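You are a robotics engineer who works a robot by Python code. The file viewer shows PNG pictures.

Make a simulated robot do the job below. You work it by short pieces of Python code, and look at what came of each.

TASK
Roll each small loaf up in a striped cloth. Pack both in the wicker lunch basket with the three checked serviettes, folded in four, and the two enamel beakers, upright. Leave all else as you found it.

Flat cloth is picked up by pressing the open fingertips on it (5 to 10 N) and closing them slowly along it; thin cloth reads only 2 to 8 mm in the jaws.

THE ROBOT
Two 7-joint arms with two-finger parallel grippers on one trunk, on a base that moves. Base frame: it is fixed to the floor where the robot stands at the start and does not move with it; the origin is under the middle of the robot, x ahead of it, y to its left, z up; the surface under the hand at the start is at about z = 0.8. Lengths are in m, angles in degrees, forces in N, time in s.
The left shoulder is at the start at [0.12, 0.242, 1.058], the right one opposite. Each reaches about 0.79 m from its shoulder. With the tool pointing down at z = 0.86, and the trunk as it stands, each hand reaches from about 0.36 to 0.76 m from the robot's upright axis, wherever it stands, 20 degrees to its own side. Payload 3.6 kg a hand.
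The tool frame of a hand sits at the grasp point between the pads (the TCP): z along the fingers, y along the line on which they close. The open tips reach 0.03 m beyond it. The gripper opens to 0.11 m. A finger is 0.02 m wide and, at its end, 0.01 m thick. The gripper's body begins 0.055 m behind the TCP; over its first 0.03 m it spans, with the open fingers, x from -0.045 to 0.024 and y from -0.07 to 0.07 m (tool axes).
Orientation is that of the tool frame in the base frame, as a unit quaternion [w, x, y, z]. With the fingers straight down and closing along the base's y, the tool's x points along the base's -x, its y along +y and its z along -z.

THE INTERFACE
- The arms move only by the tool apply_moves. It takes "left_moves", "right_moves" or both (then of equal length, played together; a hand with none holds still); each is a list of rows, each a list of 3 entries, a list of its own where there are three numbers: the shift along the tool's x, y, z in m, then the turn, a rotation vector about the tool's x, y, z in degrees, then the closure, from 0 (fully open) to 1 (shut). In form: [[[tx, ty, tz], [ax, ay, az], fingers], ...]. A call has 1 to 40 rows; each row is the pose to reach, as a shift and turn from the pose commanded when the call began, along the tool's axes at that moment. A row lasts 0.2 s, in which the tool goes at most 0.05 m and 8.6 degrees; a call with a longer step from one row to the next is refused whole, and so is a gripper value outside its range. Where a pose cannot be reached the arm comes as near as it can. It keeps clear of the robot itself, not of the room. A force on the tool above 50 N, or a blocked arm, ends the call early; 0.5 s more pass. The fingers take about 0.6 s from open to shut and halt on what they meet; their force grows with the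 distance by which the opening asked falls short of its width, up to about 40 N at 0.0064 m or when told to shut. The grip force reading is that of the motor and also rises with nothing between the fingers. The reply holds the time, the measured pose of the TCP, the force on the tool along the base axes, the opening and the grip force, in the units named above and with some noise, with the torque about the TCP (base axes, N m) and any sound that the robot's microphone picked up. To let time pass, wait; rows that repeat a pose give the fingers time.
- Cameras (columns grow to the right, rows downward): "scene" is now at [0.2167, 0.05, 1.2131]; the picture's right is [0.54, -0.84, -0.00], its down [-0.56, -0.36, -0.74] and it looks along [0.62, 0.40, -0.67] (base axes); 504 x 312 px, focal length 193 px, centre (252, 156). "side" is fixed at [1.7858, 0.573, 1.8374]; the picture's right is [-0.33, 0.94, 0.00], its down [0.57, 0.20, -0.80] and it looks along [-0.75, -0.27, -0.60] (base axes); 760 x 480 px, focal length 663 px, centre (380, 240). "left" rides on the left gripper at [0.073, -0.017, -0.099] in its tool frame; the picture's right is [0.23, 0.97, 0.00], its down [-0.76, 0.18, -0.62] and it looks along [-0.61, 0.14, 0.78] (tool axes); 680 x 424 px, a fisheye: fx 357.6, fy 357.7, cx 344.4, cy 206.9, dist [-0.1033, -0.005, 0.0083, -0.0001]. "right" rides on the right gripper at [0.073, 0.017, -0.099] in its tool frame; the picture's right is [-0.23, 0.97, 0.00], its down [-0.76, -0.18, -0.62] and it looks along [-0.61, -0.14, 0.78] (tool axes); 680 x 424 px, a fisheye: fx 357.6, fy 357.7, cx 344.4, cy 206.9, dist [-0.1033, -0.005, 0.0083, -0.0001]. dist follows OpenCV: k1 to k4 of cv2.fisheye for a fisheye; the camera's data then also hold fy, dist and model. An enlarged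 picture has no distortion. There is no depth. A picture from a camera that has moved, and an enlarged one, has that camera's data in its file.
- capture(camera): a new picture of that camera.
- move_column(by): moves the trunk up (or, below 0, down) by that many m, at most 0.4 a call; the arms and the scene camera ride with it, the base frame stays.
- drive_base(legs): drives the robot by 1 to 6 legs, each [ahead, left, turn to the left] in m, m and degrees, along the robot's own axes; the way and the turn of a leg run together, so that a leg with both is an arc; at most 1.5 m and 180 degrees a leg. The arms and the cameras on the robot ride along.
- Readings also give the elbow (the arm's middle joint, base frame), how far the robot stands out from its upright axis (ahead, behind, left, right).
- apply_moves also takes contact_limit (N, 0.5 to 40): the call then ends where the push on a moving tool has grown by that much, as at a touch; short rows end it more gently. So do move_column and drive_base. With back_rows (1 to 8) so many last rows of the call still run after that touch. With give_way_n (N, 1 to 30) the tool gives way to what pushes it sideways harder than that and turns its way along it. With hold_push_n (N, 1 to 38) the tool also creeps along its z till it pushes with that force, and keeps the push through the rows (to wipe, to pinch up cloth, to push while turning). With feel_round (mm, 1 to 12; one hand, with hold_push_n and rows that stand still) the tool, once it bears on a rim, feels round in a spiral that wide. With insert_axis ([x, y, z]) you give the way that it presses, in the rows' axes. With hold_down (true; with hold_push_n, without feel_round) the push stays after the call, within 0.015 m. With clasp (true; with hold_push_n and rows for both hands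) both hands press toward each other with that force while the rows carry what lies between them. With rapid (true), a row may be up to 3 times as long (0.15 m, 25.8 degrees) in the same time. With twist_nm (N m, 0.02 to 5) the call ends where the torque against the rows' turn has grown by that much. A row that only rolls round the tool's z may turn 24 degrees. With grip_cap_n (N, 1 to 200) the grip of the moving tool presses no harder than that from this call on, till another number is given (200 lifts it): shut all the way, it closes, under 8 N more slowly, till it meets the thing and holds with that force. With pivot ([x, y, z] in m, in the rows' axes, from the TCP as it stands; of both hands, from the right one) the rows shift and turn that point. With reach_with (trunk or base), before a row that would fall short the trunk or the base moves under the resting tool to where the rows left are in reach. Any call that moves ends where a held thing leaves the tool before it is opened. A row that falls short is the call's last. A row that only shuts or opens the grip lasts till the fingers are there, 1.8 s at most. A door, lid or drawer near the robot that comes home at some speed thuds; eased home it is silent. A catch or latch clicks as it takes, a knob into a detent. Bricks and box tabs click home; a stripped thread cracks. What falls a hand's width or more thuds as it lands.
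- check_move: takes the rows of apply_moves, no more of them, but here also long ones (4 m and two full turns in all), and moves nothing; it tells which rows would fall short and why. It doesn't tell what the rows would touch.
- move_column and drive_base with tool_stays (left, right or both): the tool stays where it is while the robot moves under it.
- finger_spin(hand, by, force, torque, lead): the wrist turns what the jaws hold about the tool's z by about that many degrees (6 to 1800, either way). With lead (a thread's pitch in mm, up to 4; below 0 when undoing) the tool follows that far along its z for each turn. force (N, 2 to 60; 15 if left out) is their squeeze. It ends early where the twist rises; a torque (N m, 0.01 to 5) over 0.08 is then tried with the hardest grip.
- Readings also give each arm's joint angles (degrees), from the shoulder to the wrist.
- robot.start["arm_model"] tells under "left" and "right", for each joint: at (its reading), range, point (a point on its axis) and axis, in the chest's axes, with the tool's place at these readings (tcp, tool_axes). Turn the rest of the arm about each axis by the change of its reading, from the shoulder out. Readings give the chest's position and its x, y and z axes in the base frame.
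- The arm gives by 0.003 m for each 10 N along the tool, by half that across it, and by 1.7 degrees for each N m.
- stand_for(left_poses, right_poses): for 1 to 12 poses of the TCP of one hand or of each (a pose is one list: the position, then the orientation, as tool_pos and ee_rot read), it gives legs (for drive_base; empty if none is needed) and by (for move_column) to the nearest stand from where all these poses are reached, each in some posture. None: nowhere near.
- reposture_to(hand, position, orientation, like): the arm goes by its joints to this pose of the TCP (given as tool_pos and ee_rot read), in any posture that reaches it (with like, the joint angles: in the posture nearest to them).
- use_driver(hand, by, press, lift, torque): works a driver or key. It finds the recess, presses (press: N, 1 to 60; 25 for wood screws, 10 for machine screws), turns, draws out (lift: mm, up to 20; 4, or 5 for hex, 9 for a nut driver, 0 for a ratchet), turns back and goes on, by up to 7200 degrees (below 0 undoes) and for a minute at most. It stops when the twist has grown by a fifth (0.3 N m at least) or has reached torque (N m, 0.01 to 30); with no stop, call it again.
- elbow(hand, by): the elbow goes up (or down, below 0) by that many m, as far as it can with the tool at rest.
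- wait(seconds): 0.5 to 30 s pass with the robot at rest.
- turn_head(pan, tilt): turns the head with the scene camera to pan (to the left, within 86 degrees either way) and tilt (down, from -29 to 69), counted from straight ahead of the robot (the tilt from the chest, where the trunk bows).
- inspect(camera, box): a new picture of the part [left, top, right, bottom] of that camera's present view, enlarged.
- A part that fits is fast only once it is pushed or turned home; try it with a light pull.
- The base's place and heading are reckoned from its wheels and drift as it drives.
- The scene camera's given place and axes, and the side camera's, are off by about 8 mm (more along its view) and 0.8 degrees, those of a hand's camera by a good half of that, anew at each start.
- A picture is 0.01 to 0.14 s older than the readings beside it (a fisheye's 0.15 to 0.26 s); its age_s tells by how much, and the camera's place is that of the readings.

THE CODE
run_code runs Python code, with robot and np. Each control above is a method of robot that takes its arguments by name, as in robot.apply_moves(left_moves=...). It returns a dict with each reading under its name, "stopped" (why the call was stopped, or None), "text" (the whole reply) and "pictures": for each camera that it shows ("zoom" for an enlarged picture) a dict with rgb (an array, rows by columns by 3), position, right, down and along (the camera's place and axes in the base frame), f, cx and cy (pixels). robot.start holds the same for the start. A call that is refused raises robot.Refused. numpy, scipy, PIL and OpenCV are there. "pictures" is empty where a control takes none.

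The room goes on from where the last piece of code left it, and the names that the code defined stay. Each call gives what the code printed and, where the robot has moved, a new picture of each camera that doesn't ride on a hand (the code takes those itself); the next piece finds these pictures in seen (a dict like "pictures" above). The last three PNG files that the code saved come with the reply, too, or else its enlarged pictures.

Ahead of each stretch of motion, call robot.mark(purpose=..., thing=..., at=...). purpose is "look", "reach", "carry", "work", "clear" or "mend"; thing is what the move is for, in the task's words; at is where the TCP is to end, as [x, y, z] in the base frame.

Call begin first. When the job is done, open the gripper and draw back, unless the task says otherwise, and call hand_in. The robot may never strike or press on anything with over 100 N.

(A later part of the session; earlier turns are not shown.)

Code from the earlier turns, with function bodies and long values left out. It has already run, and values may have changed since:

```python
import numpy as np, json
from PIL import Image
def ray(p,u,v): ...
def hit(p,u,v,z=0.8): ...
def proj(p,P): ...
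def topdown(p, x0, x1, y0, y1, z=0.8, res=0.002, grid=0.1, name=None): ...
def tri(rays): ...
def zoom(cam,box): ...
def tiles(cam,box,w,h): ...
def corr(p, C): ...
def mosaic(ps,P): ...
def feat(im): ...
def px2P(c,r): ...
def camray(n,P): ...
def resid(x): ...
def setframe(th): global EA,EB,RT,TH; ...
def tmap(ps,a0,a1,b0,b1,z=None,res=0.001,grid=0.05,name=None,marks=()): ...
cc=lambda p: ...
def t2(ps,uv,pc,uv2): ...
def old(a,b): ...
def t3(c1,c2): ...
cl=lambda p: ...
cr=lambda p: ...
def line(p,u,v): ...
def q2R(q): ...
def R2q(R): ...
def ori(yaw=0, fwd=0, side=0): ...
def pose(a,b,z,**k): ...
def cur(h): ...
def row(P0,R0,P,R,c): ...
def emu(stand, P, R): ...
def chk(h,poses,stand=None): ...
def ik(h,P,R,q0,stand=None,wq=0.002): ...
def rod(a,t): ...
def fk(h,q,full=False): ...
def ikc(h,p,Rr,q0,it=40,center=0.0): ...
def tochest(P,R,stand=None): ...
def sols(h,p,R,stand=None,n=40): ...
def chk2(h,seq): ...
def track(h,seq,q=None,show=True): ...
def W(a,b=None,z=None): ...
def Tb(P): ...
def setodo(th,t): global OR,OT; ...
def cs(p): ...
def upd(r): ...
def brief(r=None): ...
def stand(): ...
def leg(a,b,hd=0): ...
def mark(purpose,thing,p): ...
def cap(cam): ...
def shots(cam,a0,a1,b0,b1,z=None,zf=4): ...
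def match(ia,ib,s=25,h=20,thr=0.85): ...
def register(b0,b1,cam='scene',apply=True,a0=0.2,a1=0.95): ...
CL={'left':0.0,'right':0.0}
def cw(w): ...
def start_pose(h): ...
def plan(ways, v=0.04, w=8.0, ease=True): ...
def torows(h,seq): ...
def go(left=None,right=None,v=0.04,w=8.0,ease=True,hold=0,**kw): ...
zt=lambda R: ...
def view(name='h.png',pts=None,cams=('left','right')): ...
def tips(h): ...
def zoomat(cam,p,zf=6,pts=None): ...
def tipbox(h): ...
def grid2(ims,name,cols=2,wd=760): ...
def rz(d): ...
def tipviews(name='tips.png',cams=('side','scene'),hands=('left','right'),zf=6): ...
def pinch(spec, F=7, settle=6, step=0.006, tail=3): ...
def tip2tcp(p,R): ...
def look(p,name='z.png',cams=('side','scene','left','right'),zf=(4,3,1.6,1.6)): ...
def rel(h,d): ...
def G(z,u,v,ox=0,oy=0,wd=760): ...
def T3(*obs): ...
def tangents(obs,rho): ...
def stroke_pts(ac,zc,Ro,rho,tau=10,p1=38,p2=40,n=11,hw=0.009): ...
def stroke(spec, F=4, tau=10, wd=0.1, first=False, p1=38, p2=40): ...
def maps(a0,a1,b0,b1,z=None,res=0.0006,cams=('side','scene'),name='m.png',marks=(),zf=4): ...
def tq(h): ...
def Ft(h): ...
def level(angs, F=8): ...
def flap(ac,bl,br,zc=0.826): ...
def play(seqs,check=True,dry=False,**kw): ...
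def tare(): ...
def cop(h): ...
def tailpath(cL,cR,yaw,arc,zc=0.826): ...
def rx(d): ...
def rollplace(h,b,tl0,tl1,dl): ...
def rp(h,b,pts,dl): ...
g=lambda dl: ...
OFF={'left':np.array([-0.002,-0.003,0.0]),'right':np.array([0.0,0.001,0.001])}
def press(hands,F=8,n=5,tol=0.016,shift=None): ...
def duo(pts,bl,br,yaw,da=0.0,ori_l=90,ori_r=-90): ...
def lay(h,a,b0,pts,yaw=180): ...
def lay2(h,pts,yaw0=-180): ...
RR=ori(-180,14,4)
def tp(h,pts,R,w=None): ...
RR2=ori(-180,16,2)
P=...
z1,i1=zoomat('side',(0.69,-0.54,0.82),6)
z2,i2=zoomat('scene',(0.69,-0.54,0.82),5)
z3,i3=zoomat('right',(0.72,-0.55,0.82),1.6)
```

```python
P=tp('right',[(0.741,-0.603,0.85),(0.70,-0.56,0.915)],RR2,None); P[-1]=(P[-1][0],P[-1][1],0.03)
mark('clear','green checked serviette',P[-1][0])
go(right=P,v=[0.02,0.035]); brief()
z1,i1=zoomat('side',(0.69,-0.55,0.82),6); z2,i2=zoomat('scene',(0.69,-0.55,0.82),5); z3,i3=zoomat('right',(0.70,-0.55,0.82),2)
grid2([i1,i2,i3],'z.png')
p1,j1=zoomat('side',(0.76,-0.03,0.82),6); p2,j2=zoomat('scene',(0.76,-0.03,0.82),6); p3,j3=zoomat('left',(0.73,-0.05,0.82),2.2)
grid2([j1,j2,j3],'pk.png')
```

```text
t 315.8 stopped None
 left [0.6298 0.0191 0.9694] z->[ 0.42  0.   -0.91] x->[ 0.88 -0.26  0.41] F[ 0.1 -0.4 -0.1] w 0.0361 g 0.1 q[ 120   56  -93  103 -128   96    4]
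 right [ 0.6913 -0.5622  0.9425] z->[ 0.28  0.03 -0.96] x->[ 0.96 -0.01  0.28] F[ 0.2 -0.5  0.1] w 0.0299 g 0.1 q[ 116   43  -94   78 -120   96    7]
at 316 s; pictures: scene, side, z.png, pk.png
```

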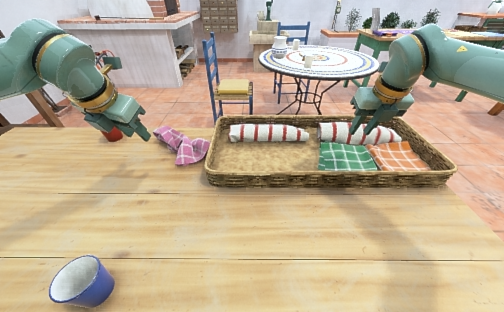

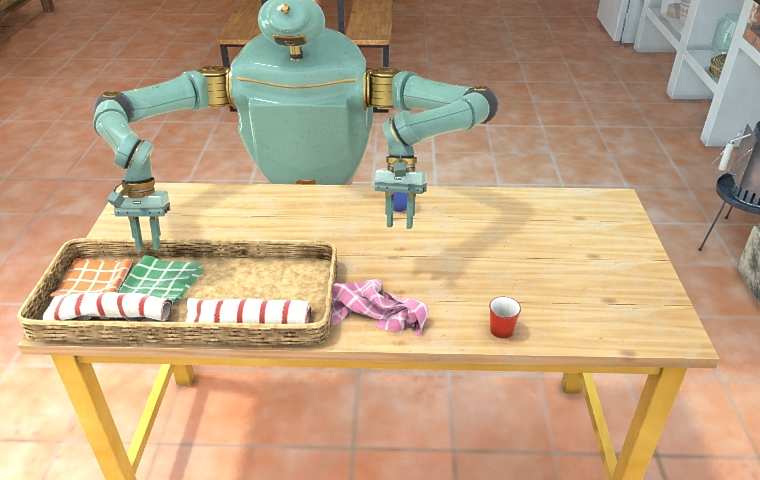

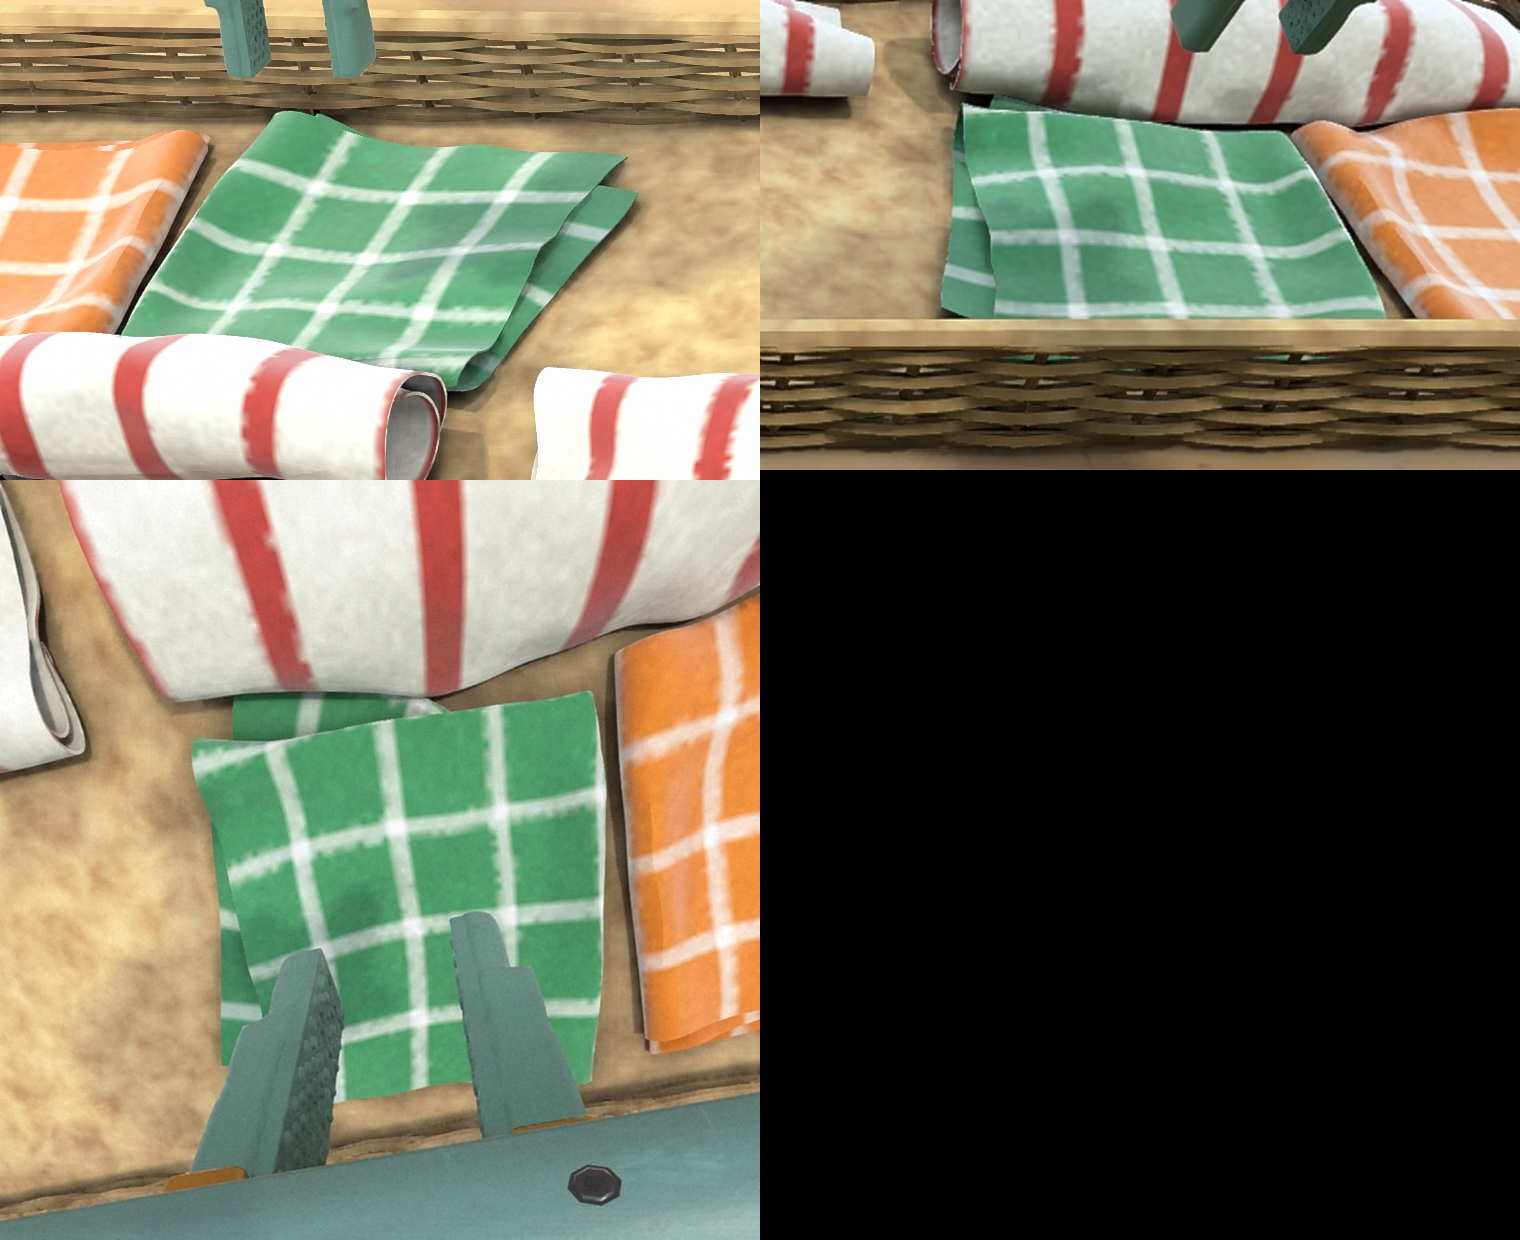

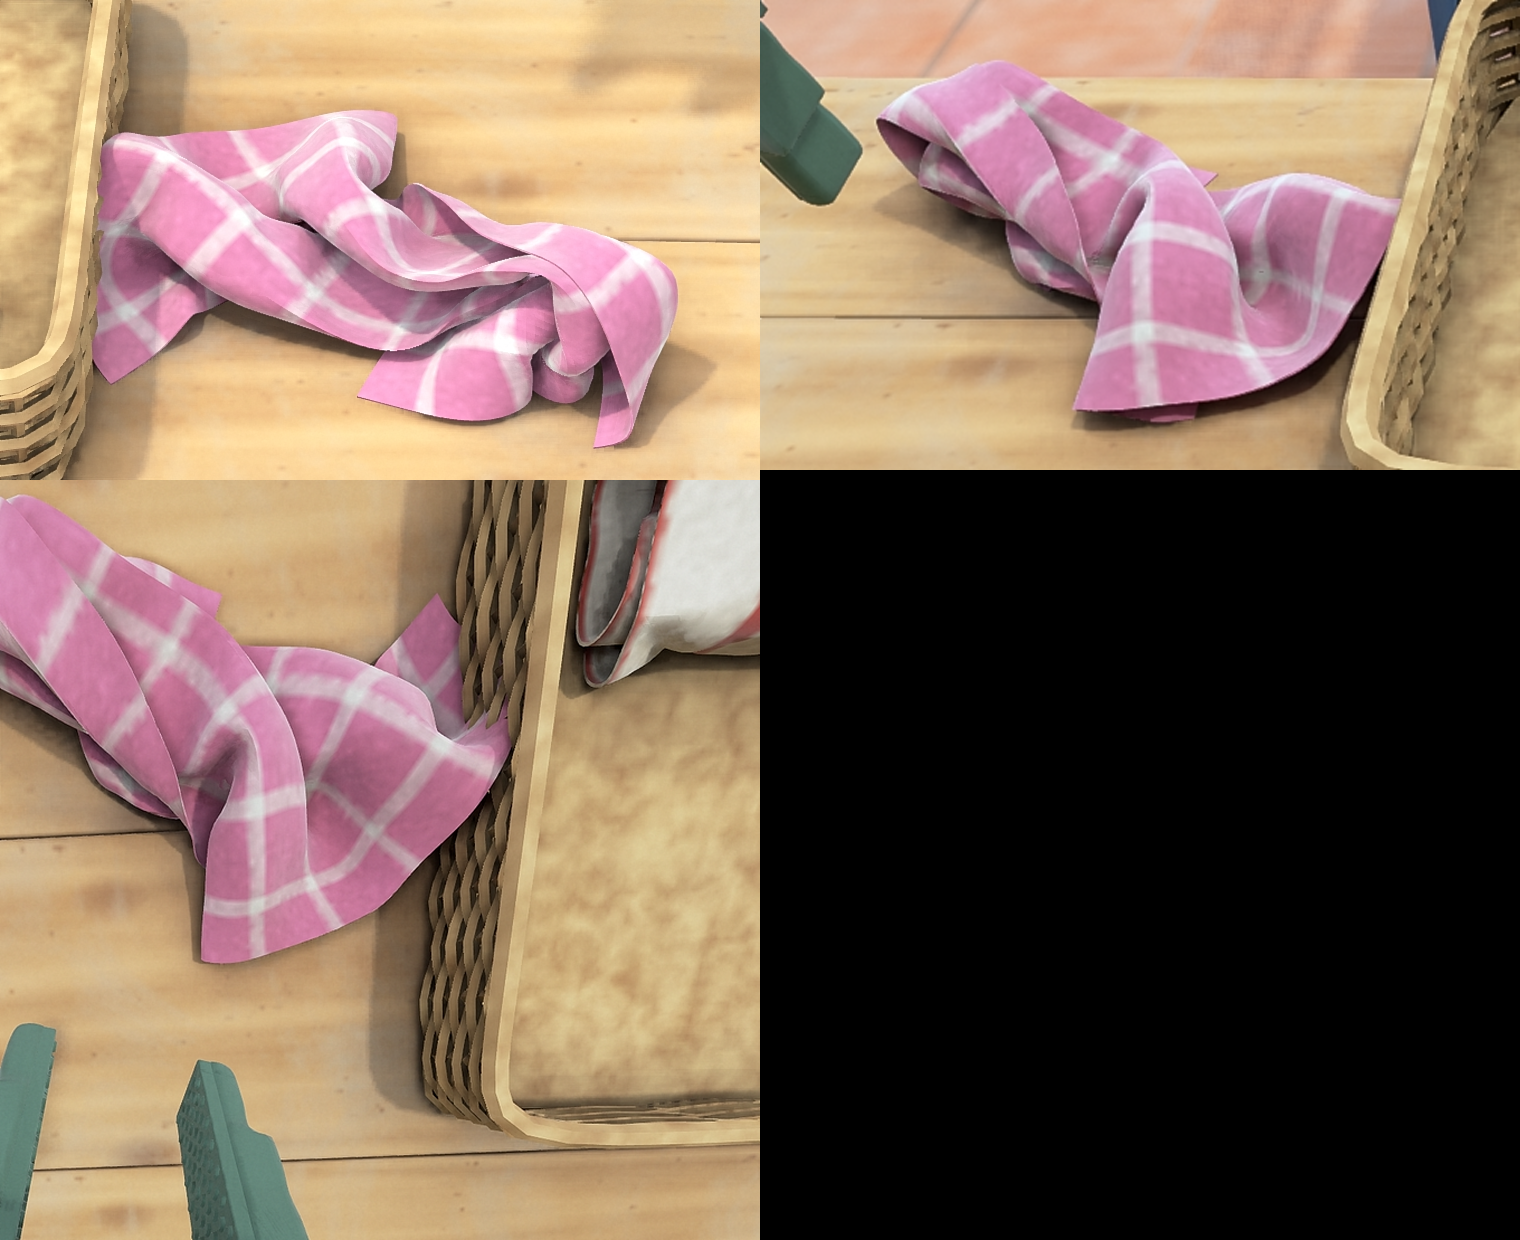

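```python
print('A',T3(G(p1,112,383),G(p3,437,594,0,480)))
print('B',T3(G(p1,397,113),G(p2,1074,409,760),G(p3,202,962,0,480)))
print('D',T3(G(p1,358,397),G(p2,1217,173,760),G(p3,219,593,0,480)))
print('B cross',T3(G(p1,340,124),G(p2,1143,336,760),G(p3,256,905,0,480)))
print('B edge line',T3(G(p2,1148,405,760),G(p3,257,956,0,480)), T3(G(p2,1093,352,760),G(p3,205,907,0,480)))
for zz in (0.802,0.81,0.82,0.83):
    zq,u,v=G(p1,595,447); print('C',zz,np.round(Tb(hit(zq,u,v,zz)),3),end=' ')
    zq,u,v=G(p1,627,441); print(np.round(Tb(hit(zq,u,v,zz)),3))
for zz in (0.802,0.81):
    zq,u,v=G(p2,1197,417,760); print('under',np.round(Tb(hit(zq,u,v,zz)),3),end=' '); zq,u,v=G(p2,1130,415,760); print(np.round(Tb(hit(zq,u,v,zz)),3))
print(robot.start['arm_model']['left'] if False else [ (j['range']) for j in (robot.start['arm_model']['left']['joints'] if isinstance(robot.start['arm_model']['left'],dict) and 'joints' in robot.start['arm_model']['left'] else [])])
print(str(robot.start['arm_model']['left'])[:1200])
z,im=zoomat('side',(0.82,0.04,0.82),12); Image.fromarray(im).resize((1520,960),Image.LANCZOS).save('c.png')
```

```text
A (array([ 0.8239, -0.1231,  0.8041]), array([0.0054, 0.0054]))
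B (array([ 0.6766, -0.0244,  0.8108]), array([0.0039, 0.0035, 0.0065]))
D (array([ 0.8275, -0.0328,  0.8024]), array([0.005 , 0.0038, 0.008 ]))
B cross (array([ 0.6991, -0.0458,  0.8242]), array([0.0039, 0.0024, 0.0058]))
B edge line (array([ 0.6812, -0.048 ,  0.8062]), array([0.0033, 0.0033])) (array([ 0.7041, -0.0224,  0.8097]), array([0.0039, 0.0039]))
C 0.802 [0.847 0.05  0.802] [0.843 0.061 0.802]
C 0.81 [0.855 0.049 0.81 ] [0.851 0.061 0.81 ]
C 0.82 [0.865 0.049 0.82 ] [0.861 0.061 0.82 ]
C 0.83 [0.874 0.049 0.83 ] [0.871 0.06  0.83 ]
under [ 0.682 -0.066  0.802] [ 0.683 -0.043  0.802]
under [ 0.674 -0.07   0.81 ] [ 0.675 -0.048  0.81 ]
[]
{'at': [125.69, 16.46, 62.18, 106.3, 16.5, 132.06, 1.04], 'range': [[-66.0, 170.0], [-23.0, 147.0], [-147.0, 147.0], [2.0, 144.0], [-164.0, 164.0], [-164.0, 164.0], [-172.0, 172.0]], 'point': [[0.0193, 0.1735, 0.0002], [0.0193, 0.2415, 0.0002], [0.0921, 0.268, 0.0526], [0.2483, 0.3546, 0.1817], [0.2039, 0.4372, 0.2054], [0.0716, 0.581, 0.2183], [0.0868, 0.5809, 0.1655]], 'axis': [[0.0001, -1.0, -0.0002], [-0.5839, -0.0002, 0.8118], [-0.7785, -0.2833, -0.5601], [-0.409, -0.4478, 0.7951], [0.6754, -0.7344, -0.0662], [-0.1527, -0.8646, 0.4787], [-0.2765, 0.0024, 0.961]], 'slides': [False, False, False, False, False, False, False], 'tcp': [0.1242, 0.5805, 0.0357], 'tool_axes': [[-0.961, -0.0015, -0.2765], [-0.0008, 1.0, -0.0027], [0.2765, -0.0024, -0.961]]}
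at 316 s; pictures: c.png
```

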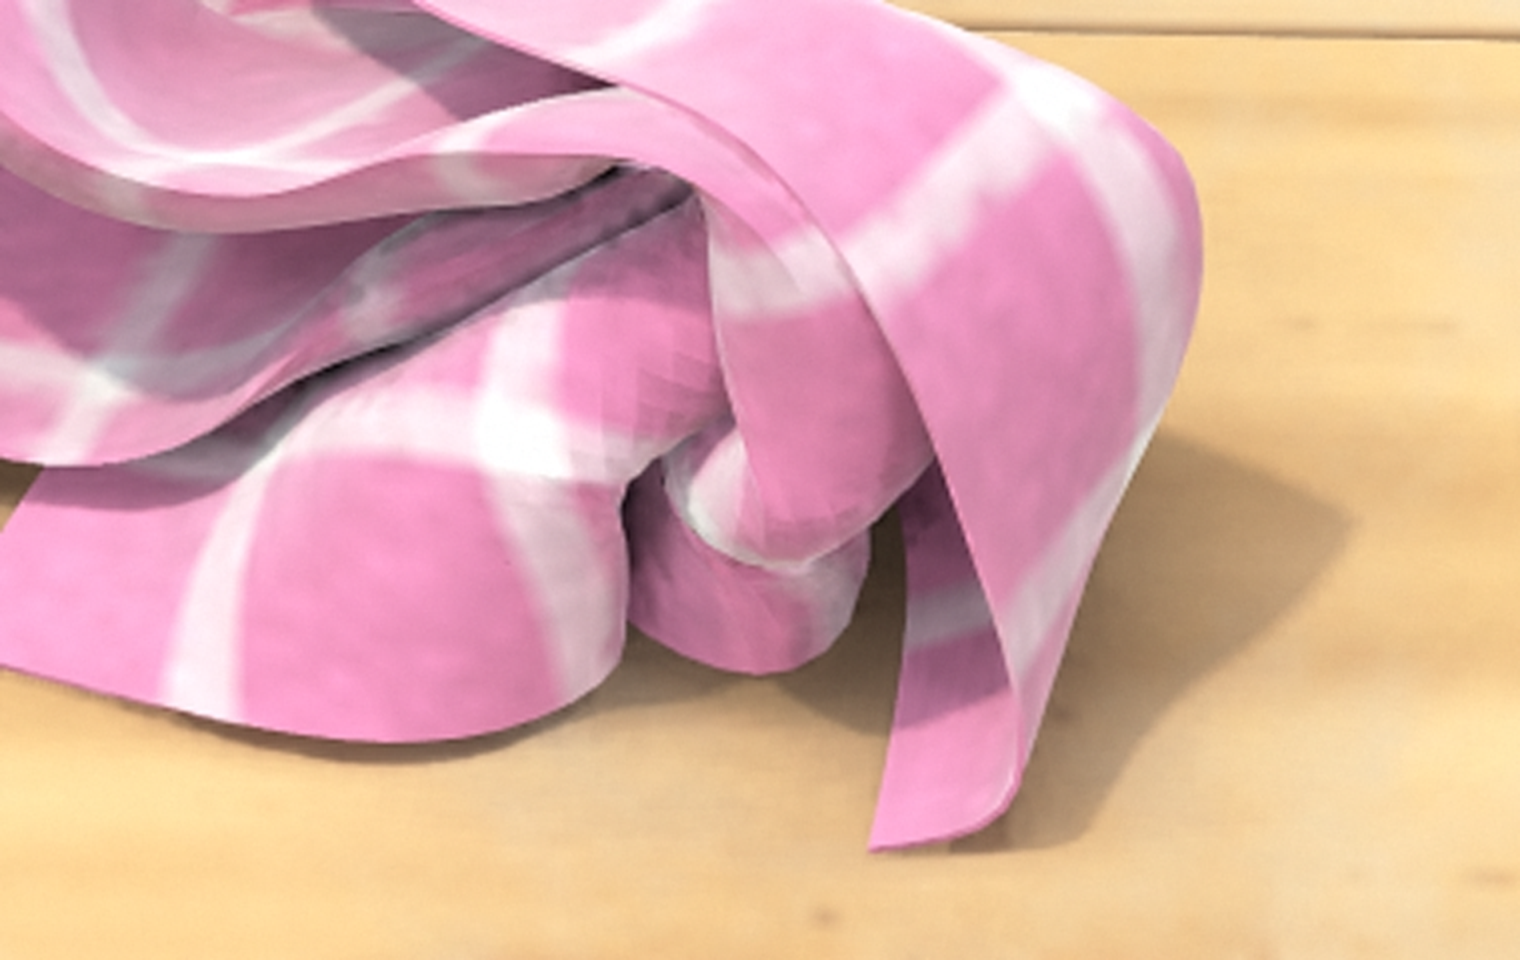

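```python
pB=np.array([0.668,-0.032,0.868])
mark('reach','pink checked serviette',pB)
go(left=[((0.655,-0.015,0.925),ori(120,8),0.04),(pB-np.array([-0.003,-0.003,0]),ori(90,1),0.04)],v=0.035,hold=1); brief()
p1,j1=zoomat('side',(0.70,-0.04,0.82),8); p2,j2=zoomat('scene',(0.70,-0.04,0.82),7); p3,j3=zoomat('left',(0.69,-0.04,0.81),2.5)
grid2([j1,j2,j3],'pk.png')
zz=tipviews(hands=('left',))
```

```text
t 318.4 stopped None
 left [ 0.6699 -0.0305  0.8677] z->[ 0.01 -0.   -1.  ] x->[-0. -1.  0.] F[-0.2 -0.  -0.3] w 0.0391 g 0.1 q[ 114   33 -105   70 -110   98  -84]
 right [ 0.6908 -0.5611  0.9427] z->[ 0.27  0.03 -0.96] x->[ 0.96 -0.01  0.27] F[ 0.3 -0.1  0.3] w 0.0299 g 0.0 q[ 116   43  -94   78 -120   96    7]
at 318 s; pictures: scene, side, pk.png, tips.png
```

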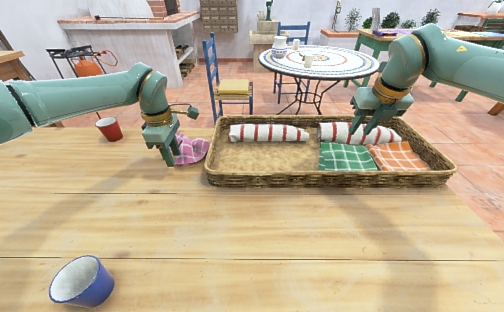

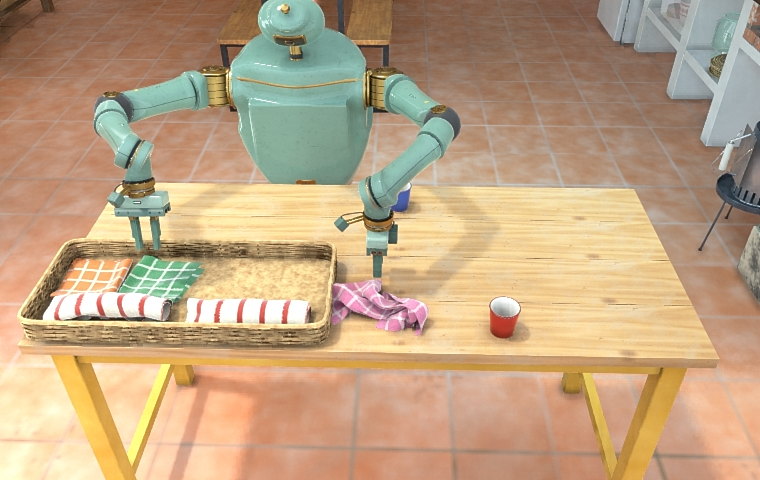

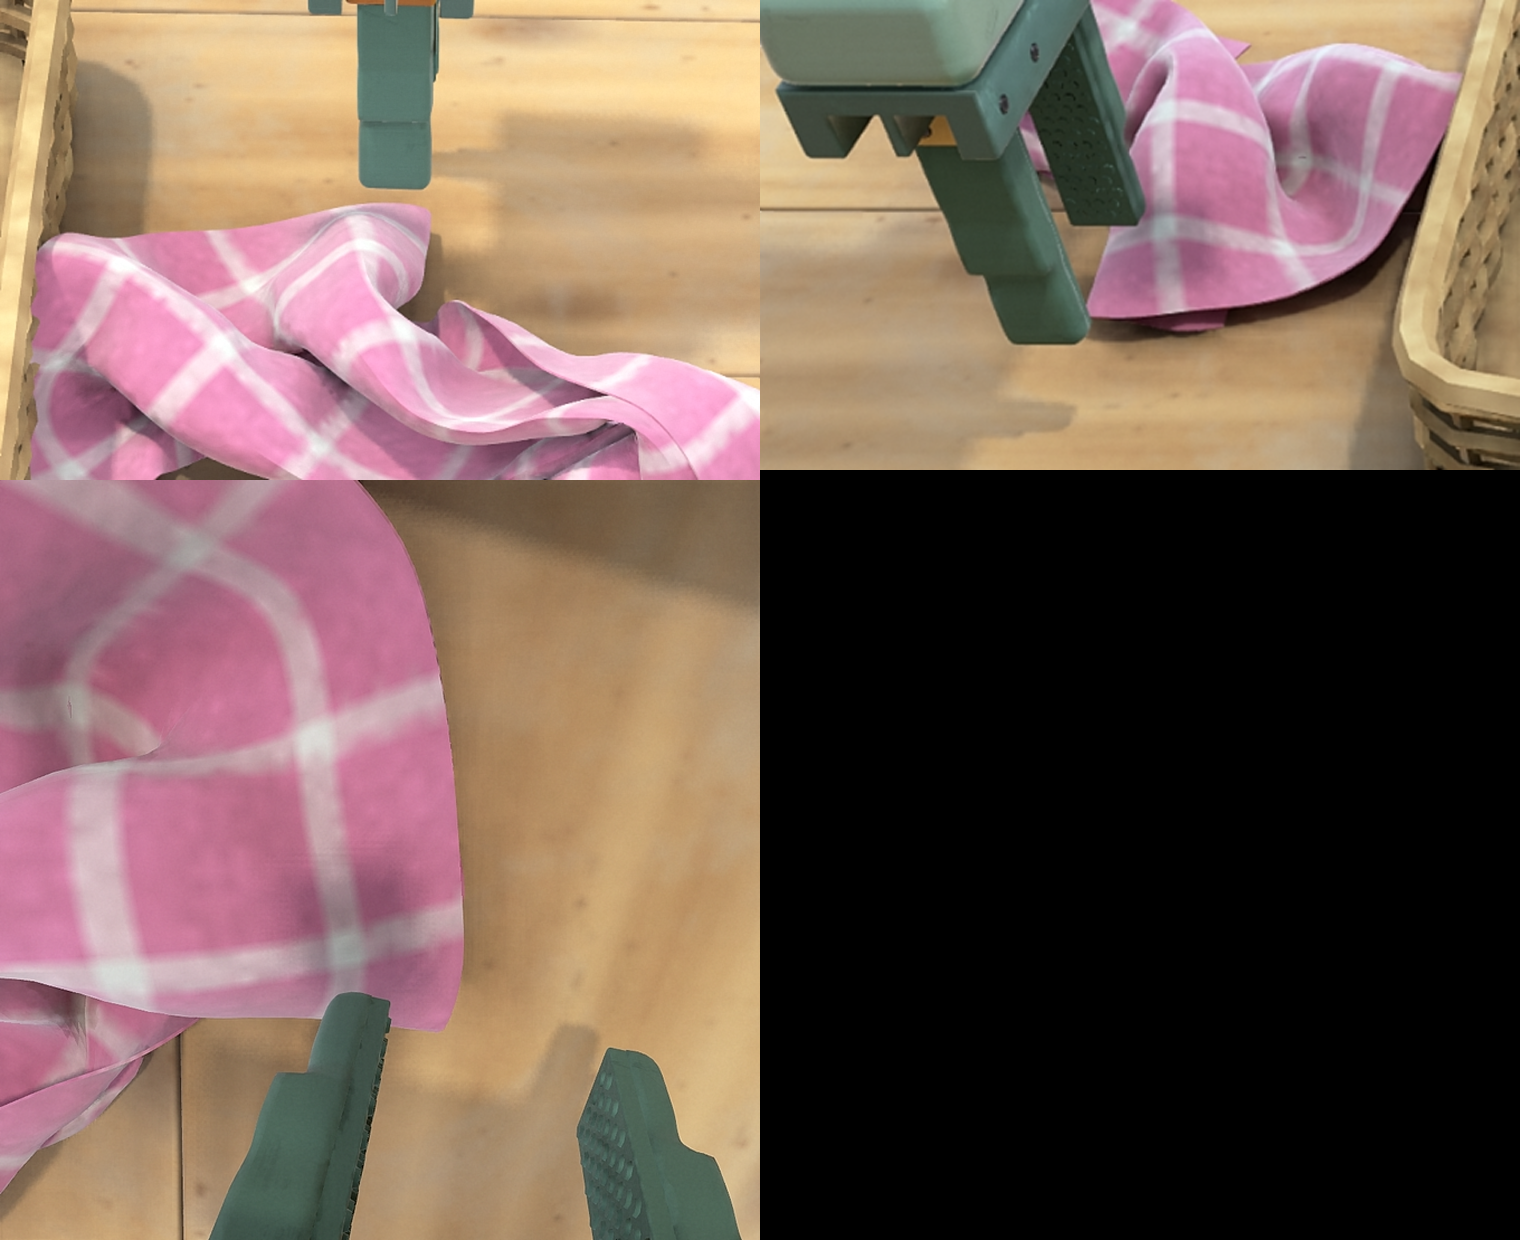

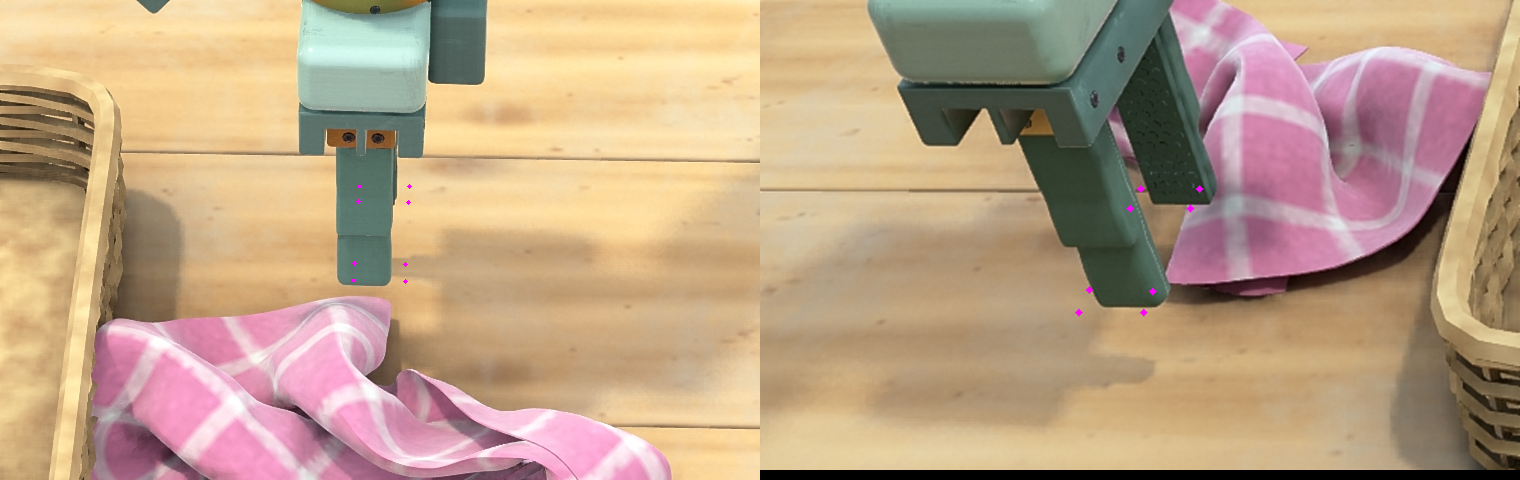

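```python
print('B',T3(G(p1,431,209),G(p2,1087,316,760)))
print('cross',T3(G(p1,355,218),G(p2,1164,232,760)))
print('cross2',T3(G(p1,245,277),G(p2,1293,249,760)))
print('edge w2',T3(G(p1,215,231),G(p2,1318,283,760)))
for uv in [(1225,328),(1175,330),(1140,320)]:
    zq,u,v=G(p2,*uv,760); print('under',np.round(Tb(hit(zq,u,v,0.803)),4))
```

```text
B (array([ 0.6759, -0.0284,  0.8117]), array([0.0009, 0.0009]))
cross (array([ 0.6969, -0.0492,  0.8261]), array([0.0002, 0.0002]))
cross2 (array([ 0.7068, -0.0817,  0.811 ]), array([0.0006, 0.0006]))
edge w2 (array([ 0.6892, -0.0926,  0.813 ]), array([0.0016, 0.0016]))
under [ 0.6802 -0.0668  0.803 ]
under [ 0.6793 -0.0522  0.803 ]
under [ 0.6835 -0.0405  0.803 ]
at 318 s; pictures: none, as the robot has not moved
```

```python
OL=np.array([-0.003,-0.007,0.0]); OFF['left']=OL
p=np.array([0.6578,-0.030,0.838])-OL
mark('work','pink checked serviette',(0.61,-0.015,0.833))
go(left=[(p+[0,0,0.012],ori(90,-0.3),0.04),(p,ori(90,-0.3),0.04)],v=0.015); tare()
P0,R0=start_pose('left')
sq=[(P0,R0,CL['left'])]*4+[(P0+RT@np.array([-0.05,0.010,0])*f,R0,CL['left']) for f in (0.12,0.3,0.5,0.7,0.88,1)]
play({'left':sq},hold_push_n=4); brief(); print(cop('left'))
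p1,j1=zoomat('side',(0.67,-0.04,0.82),7); p2,j2=zoomat('scene',(0.67,-0.04,0.82),6); p3,j3=zoomat('left',(0.65,-0.04,0.81),1.6)
grid2([j1,j2,j3],'pk.png')
```

```text
tare {'left': (array([ 0.1, -0.2, -0.1]), array([0.03, 0.01, 0.01])), 'right': (array([0. , 0.1, 0.4]), array([-0.02,  0.  , -0.01]))}
t 321.9 stopped None
 left [ 0.6108 -0.0143  0.8345] z->[-0. -0. -1.] x->[ 0.01 -1.    0.  ] F[ 0.7 -0.7  3.3] w 0.0392 g 0.1 q[ 112   44 -106   89 -113   94  -74]
 right [ 0.6905 -0.5612  0.9428] z->[ 0.27  0.03 -0.96] x->[ 0.96 -0.01  0.27] F[0.1 0.1 0.5] w 0.0299 g 0.1 q[ 116   43  -94   78 -120   96    7]
-0.030533057578801745
at 322 s; pictures: scene, side, pk.png
```

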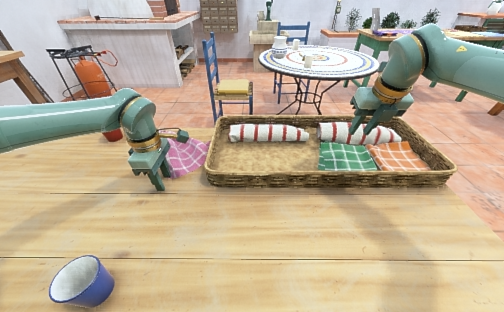

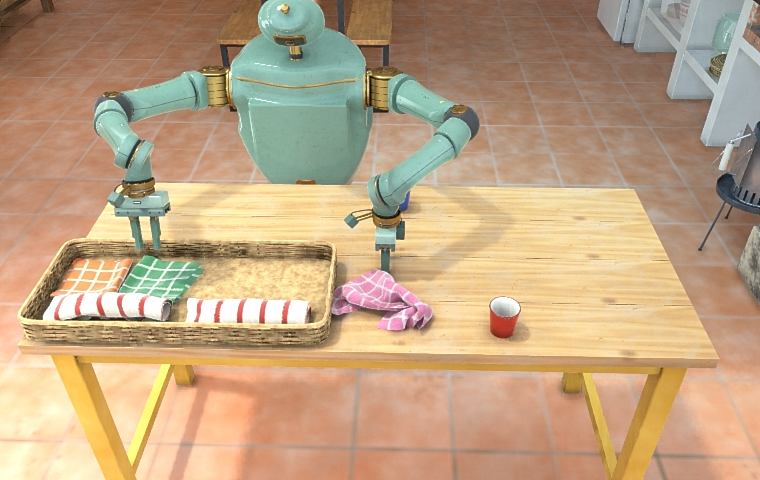

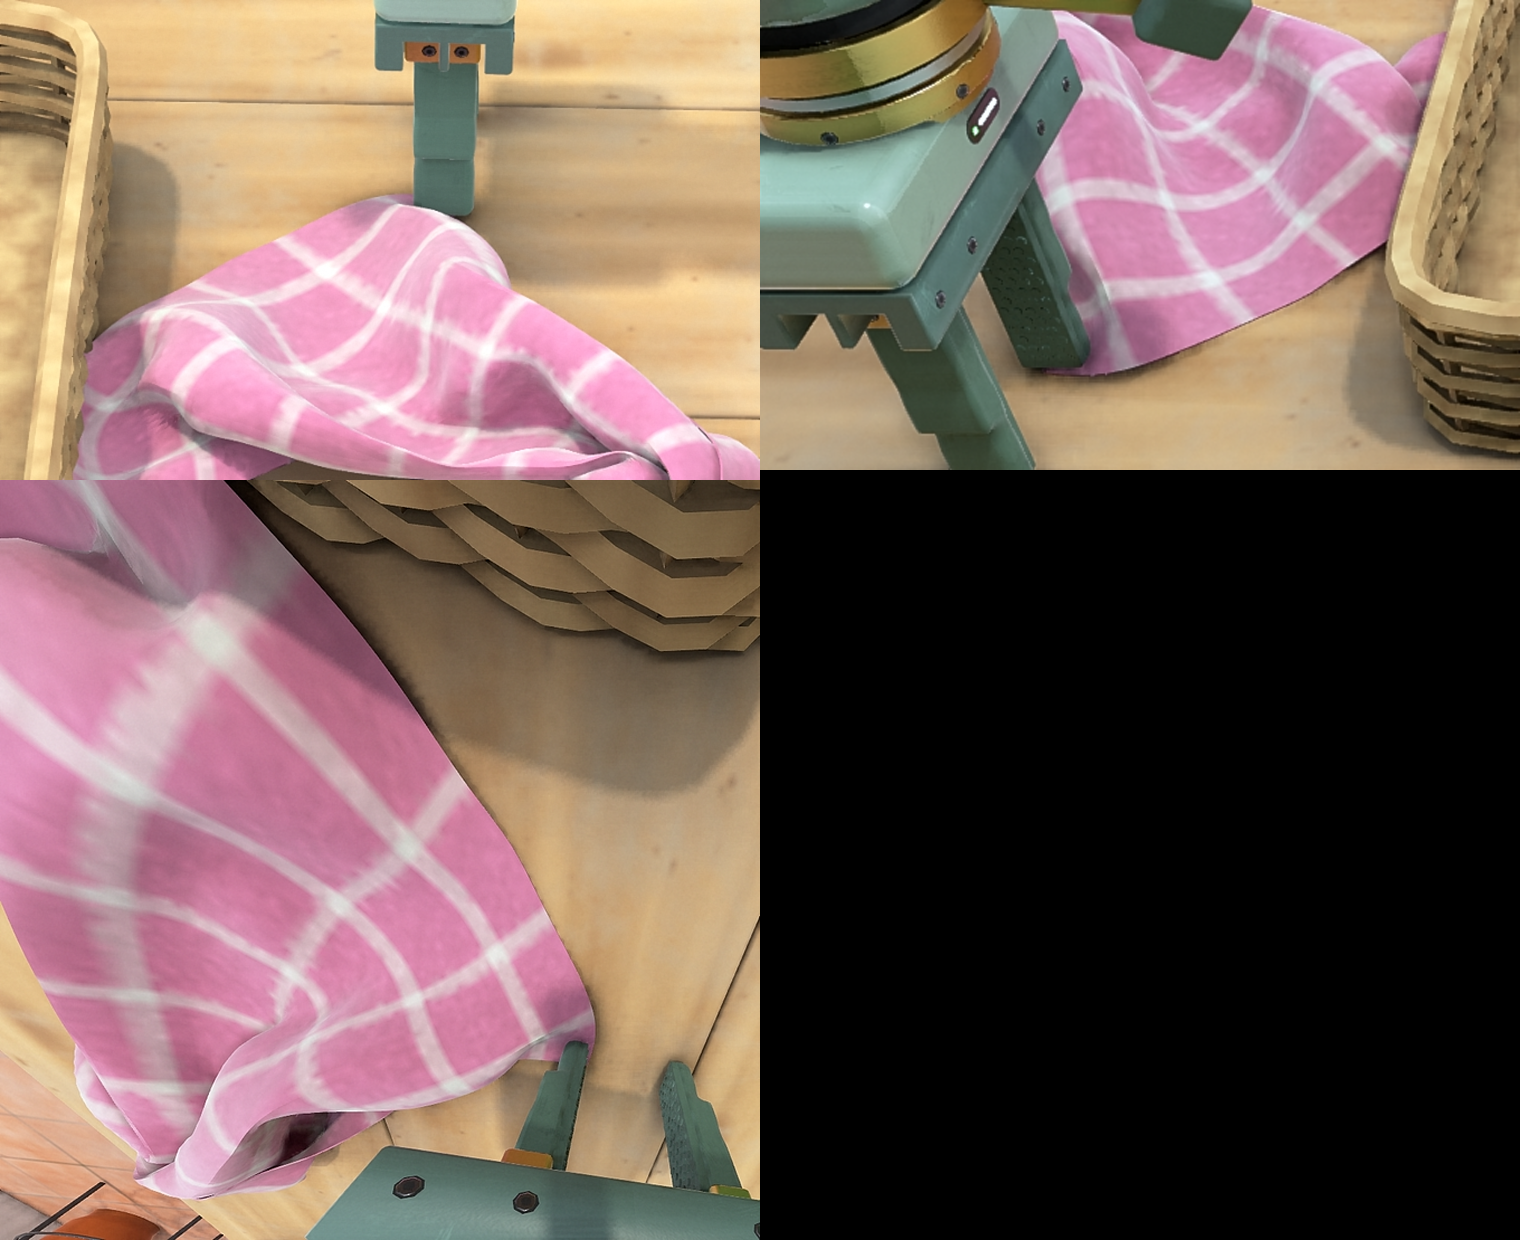

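```python
maps(0.58,0.78,-0.16,0.06,z=0.804,cams=('side','scene'),zf=6,res=0.0003,name='m2.png')
print('c1',T3(G(p1,395,203),G(p2,1108,290,760)),'c2',T3(G(p1,326,271),G(p2,1207,276,760)),'c3',T3(G(p1,387,305),G(p2,1165,198,760)),'c4',T3(G(p1,450,226),G(p2,1062,200,760)))
```

```text
c1 (array([ 0.6473, -0.0368,  0.8192]), array([0.0006, 0.0006])) c2 (array([ 0.6681, -0.0599,  0.8055]), array([0.0007, 0.0007])) c3 (array([ 0.6968, -0.0386,  0.8151]), array([0.0003, 0.0003])) c4 (array([ 0.6753, -0.0167,  0.833 ]), array([0.001, 0.001]))
at 322 s; pictures: m2.png
```

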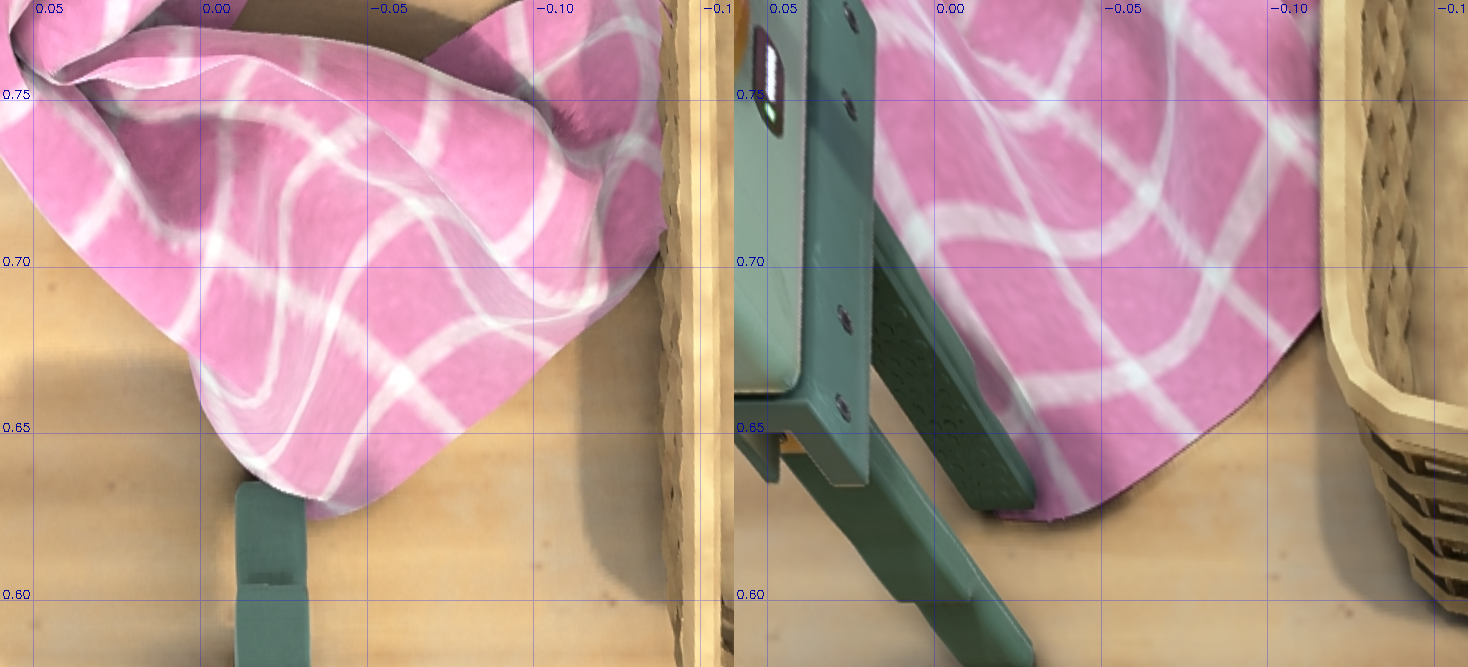

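```python
P0,R0=start_pose('left'); p0=Tb(P0); f0=p0+np.array([0.0245,0,0])
sq=[]
for f in (0.08,0.2,0.34,0.48,0.62,0.76,0.9,1):
    an=np.radians(35*f); ft=f0+np.array([-0.077,-0.014,0])*f
    sq.append((W(ft-0.0245*np.array([np.cos(an),np.sin(an),0])),rz(35*f)@R0,CL['left']))
mark('work','pink checked serviette',Tb(sq[-1][0]))
play({'left':sq},hold_push_n=4); brief(); print(cop('left'))
maps(0.50,0.86,-0.16,0.12,z=0.804,cams=('side','scene'),zf=5,res=0.0004,name='m2.png')
p1,j1=zoomat('side',(0.65,-0.03,0.82),5); p2,j2=zoomat('scene',(0.62,-0.04,0.82),4); p3,j3=zoomat('left',(0.60,-0.04,0.81),1.4)
grid2([j1,j2,j3],'pk.png')
```

```text
t 324.2 stopped None
 left [ 0.5383 -0.0429  0.8341] z->[ 0.   -0.01 -1.  ] x->[ 0.57 -0.82  0.01] F[1.2 0.2 5.5] w 0.0392 g 0.1 q[ 110   50 -101  109 -120   97  -26]
 right [ 0.6905 -0.5612  0.9428] z->[ 0.27  0.03 -0.96] x->[ 0.96 -0.01  0.27] F[ 0.  -0.2  0.7] w 0.0299 g 0.0 q[ 116   43  -94   78 -120   96    7]
-0.025719313139884944
at 325 s; pictures: scene, side, m2.png, pk.png
```

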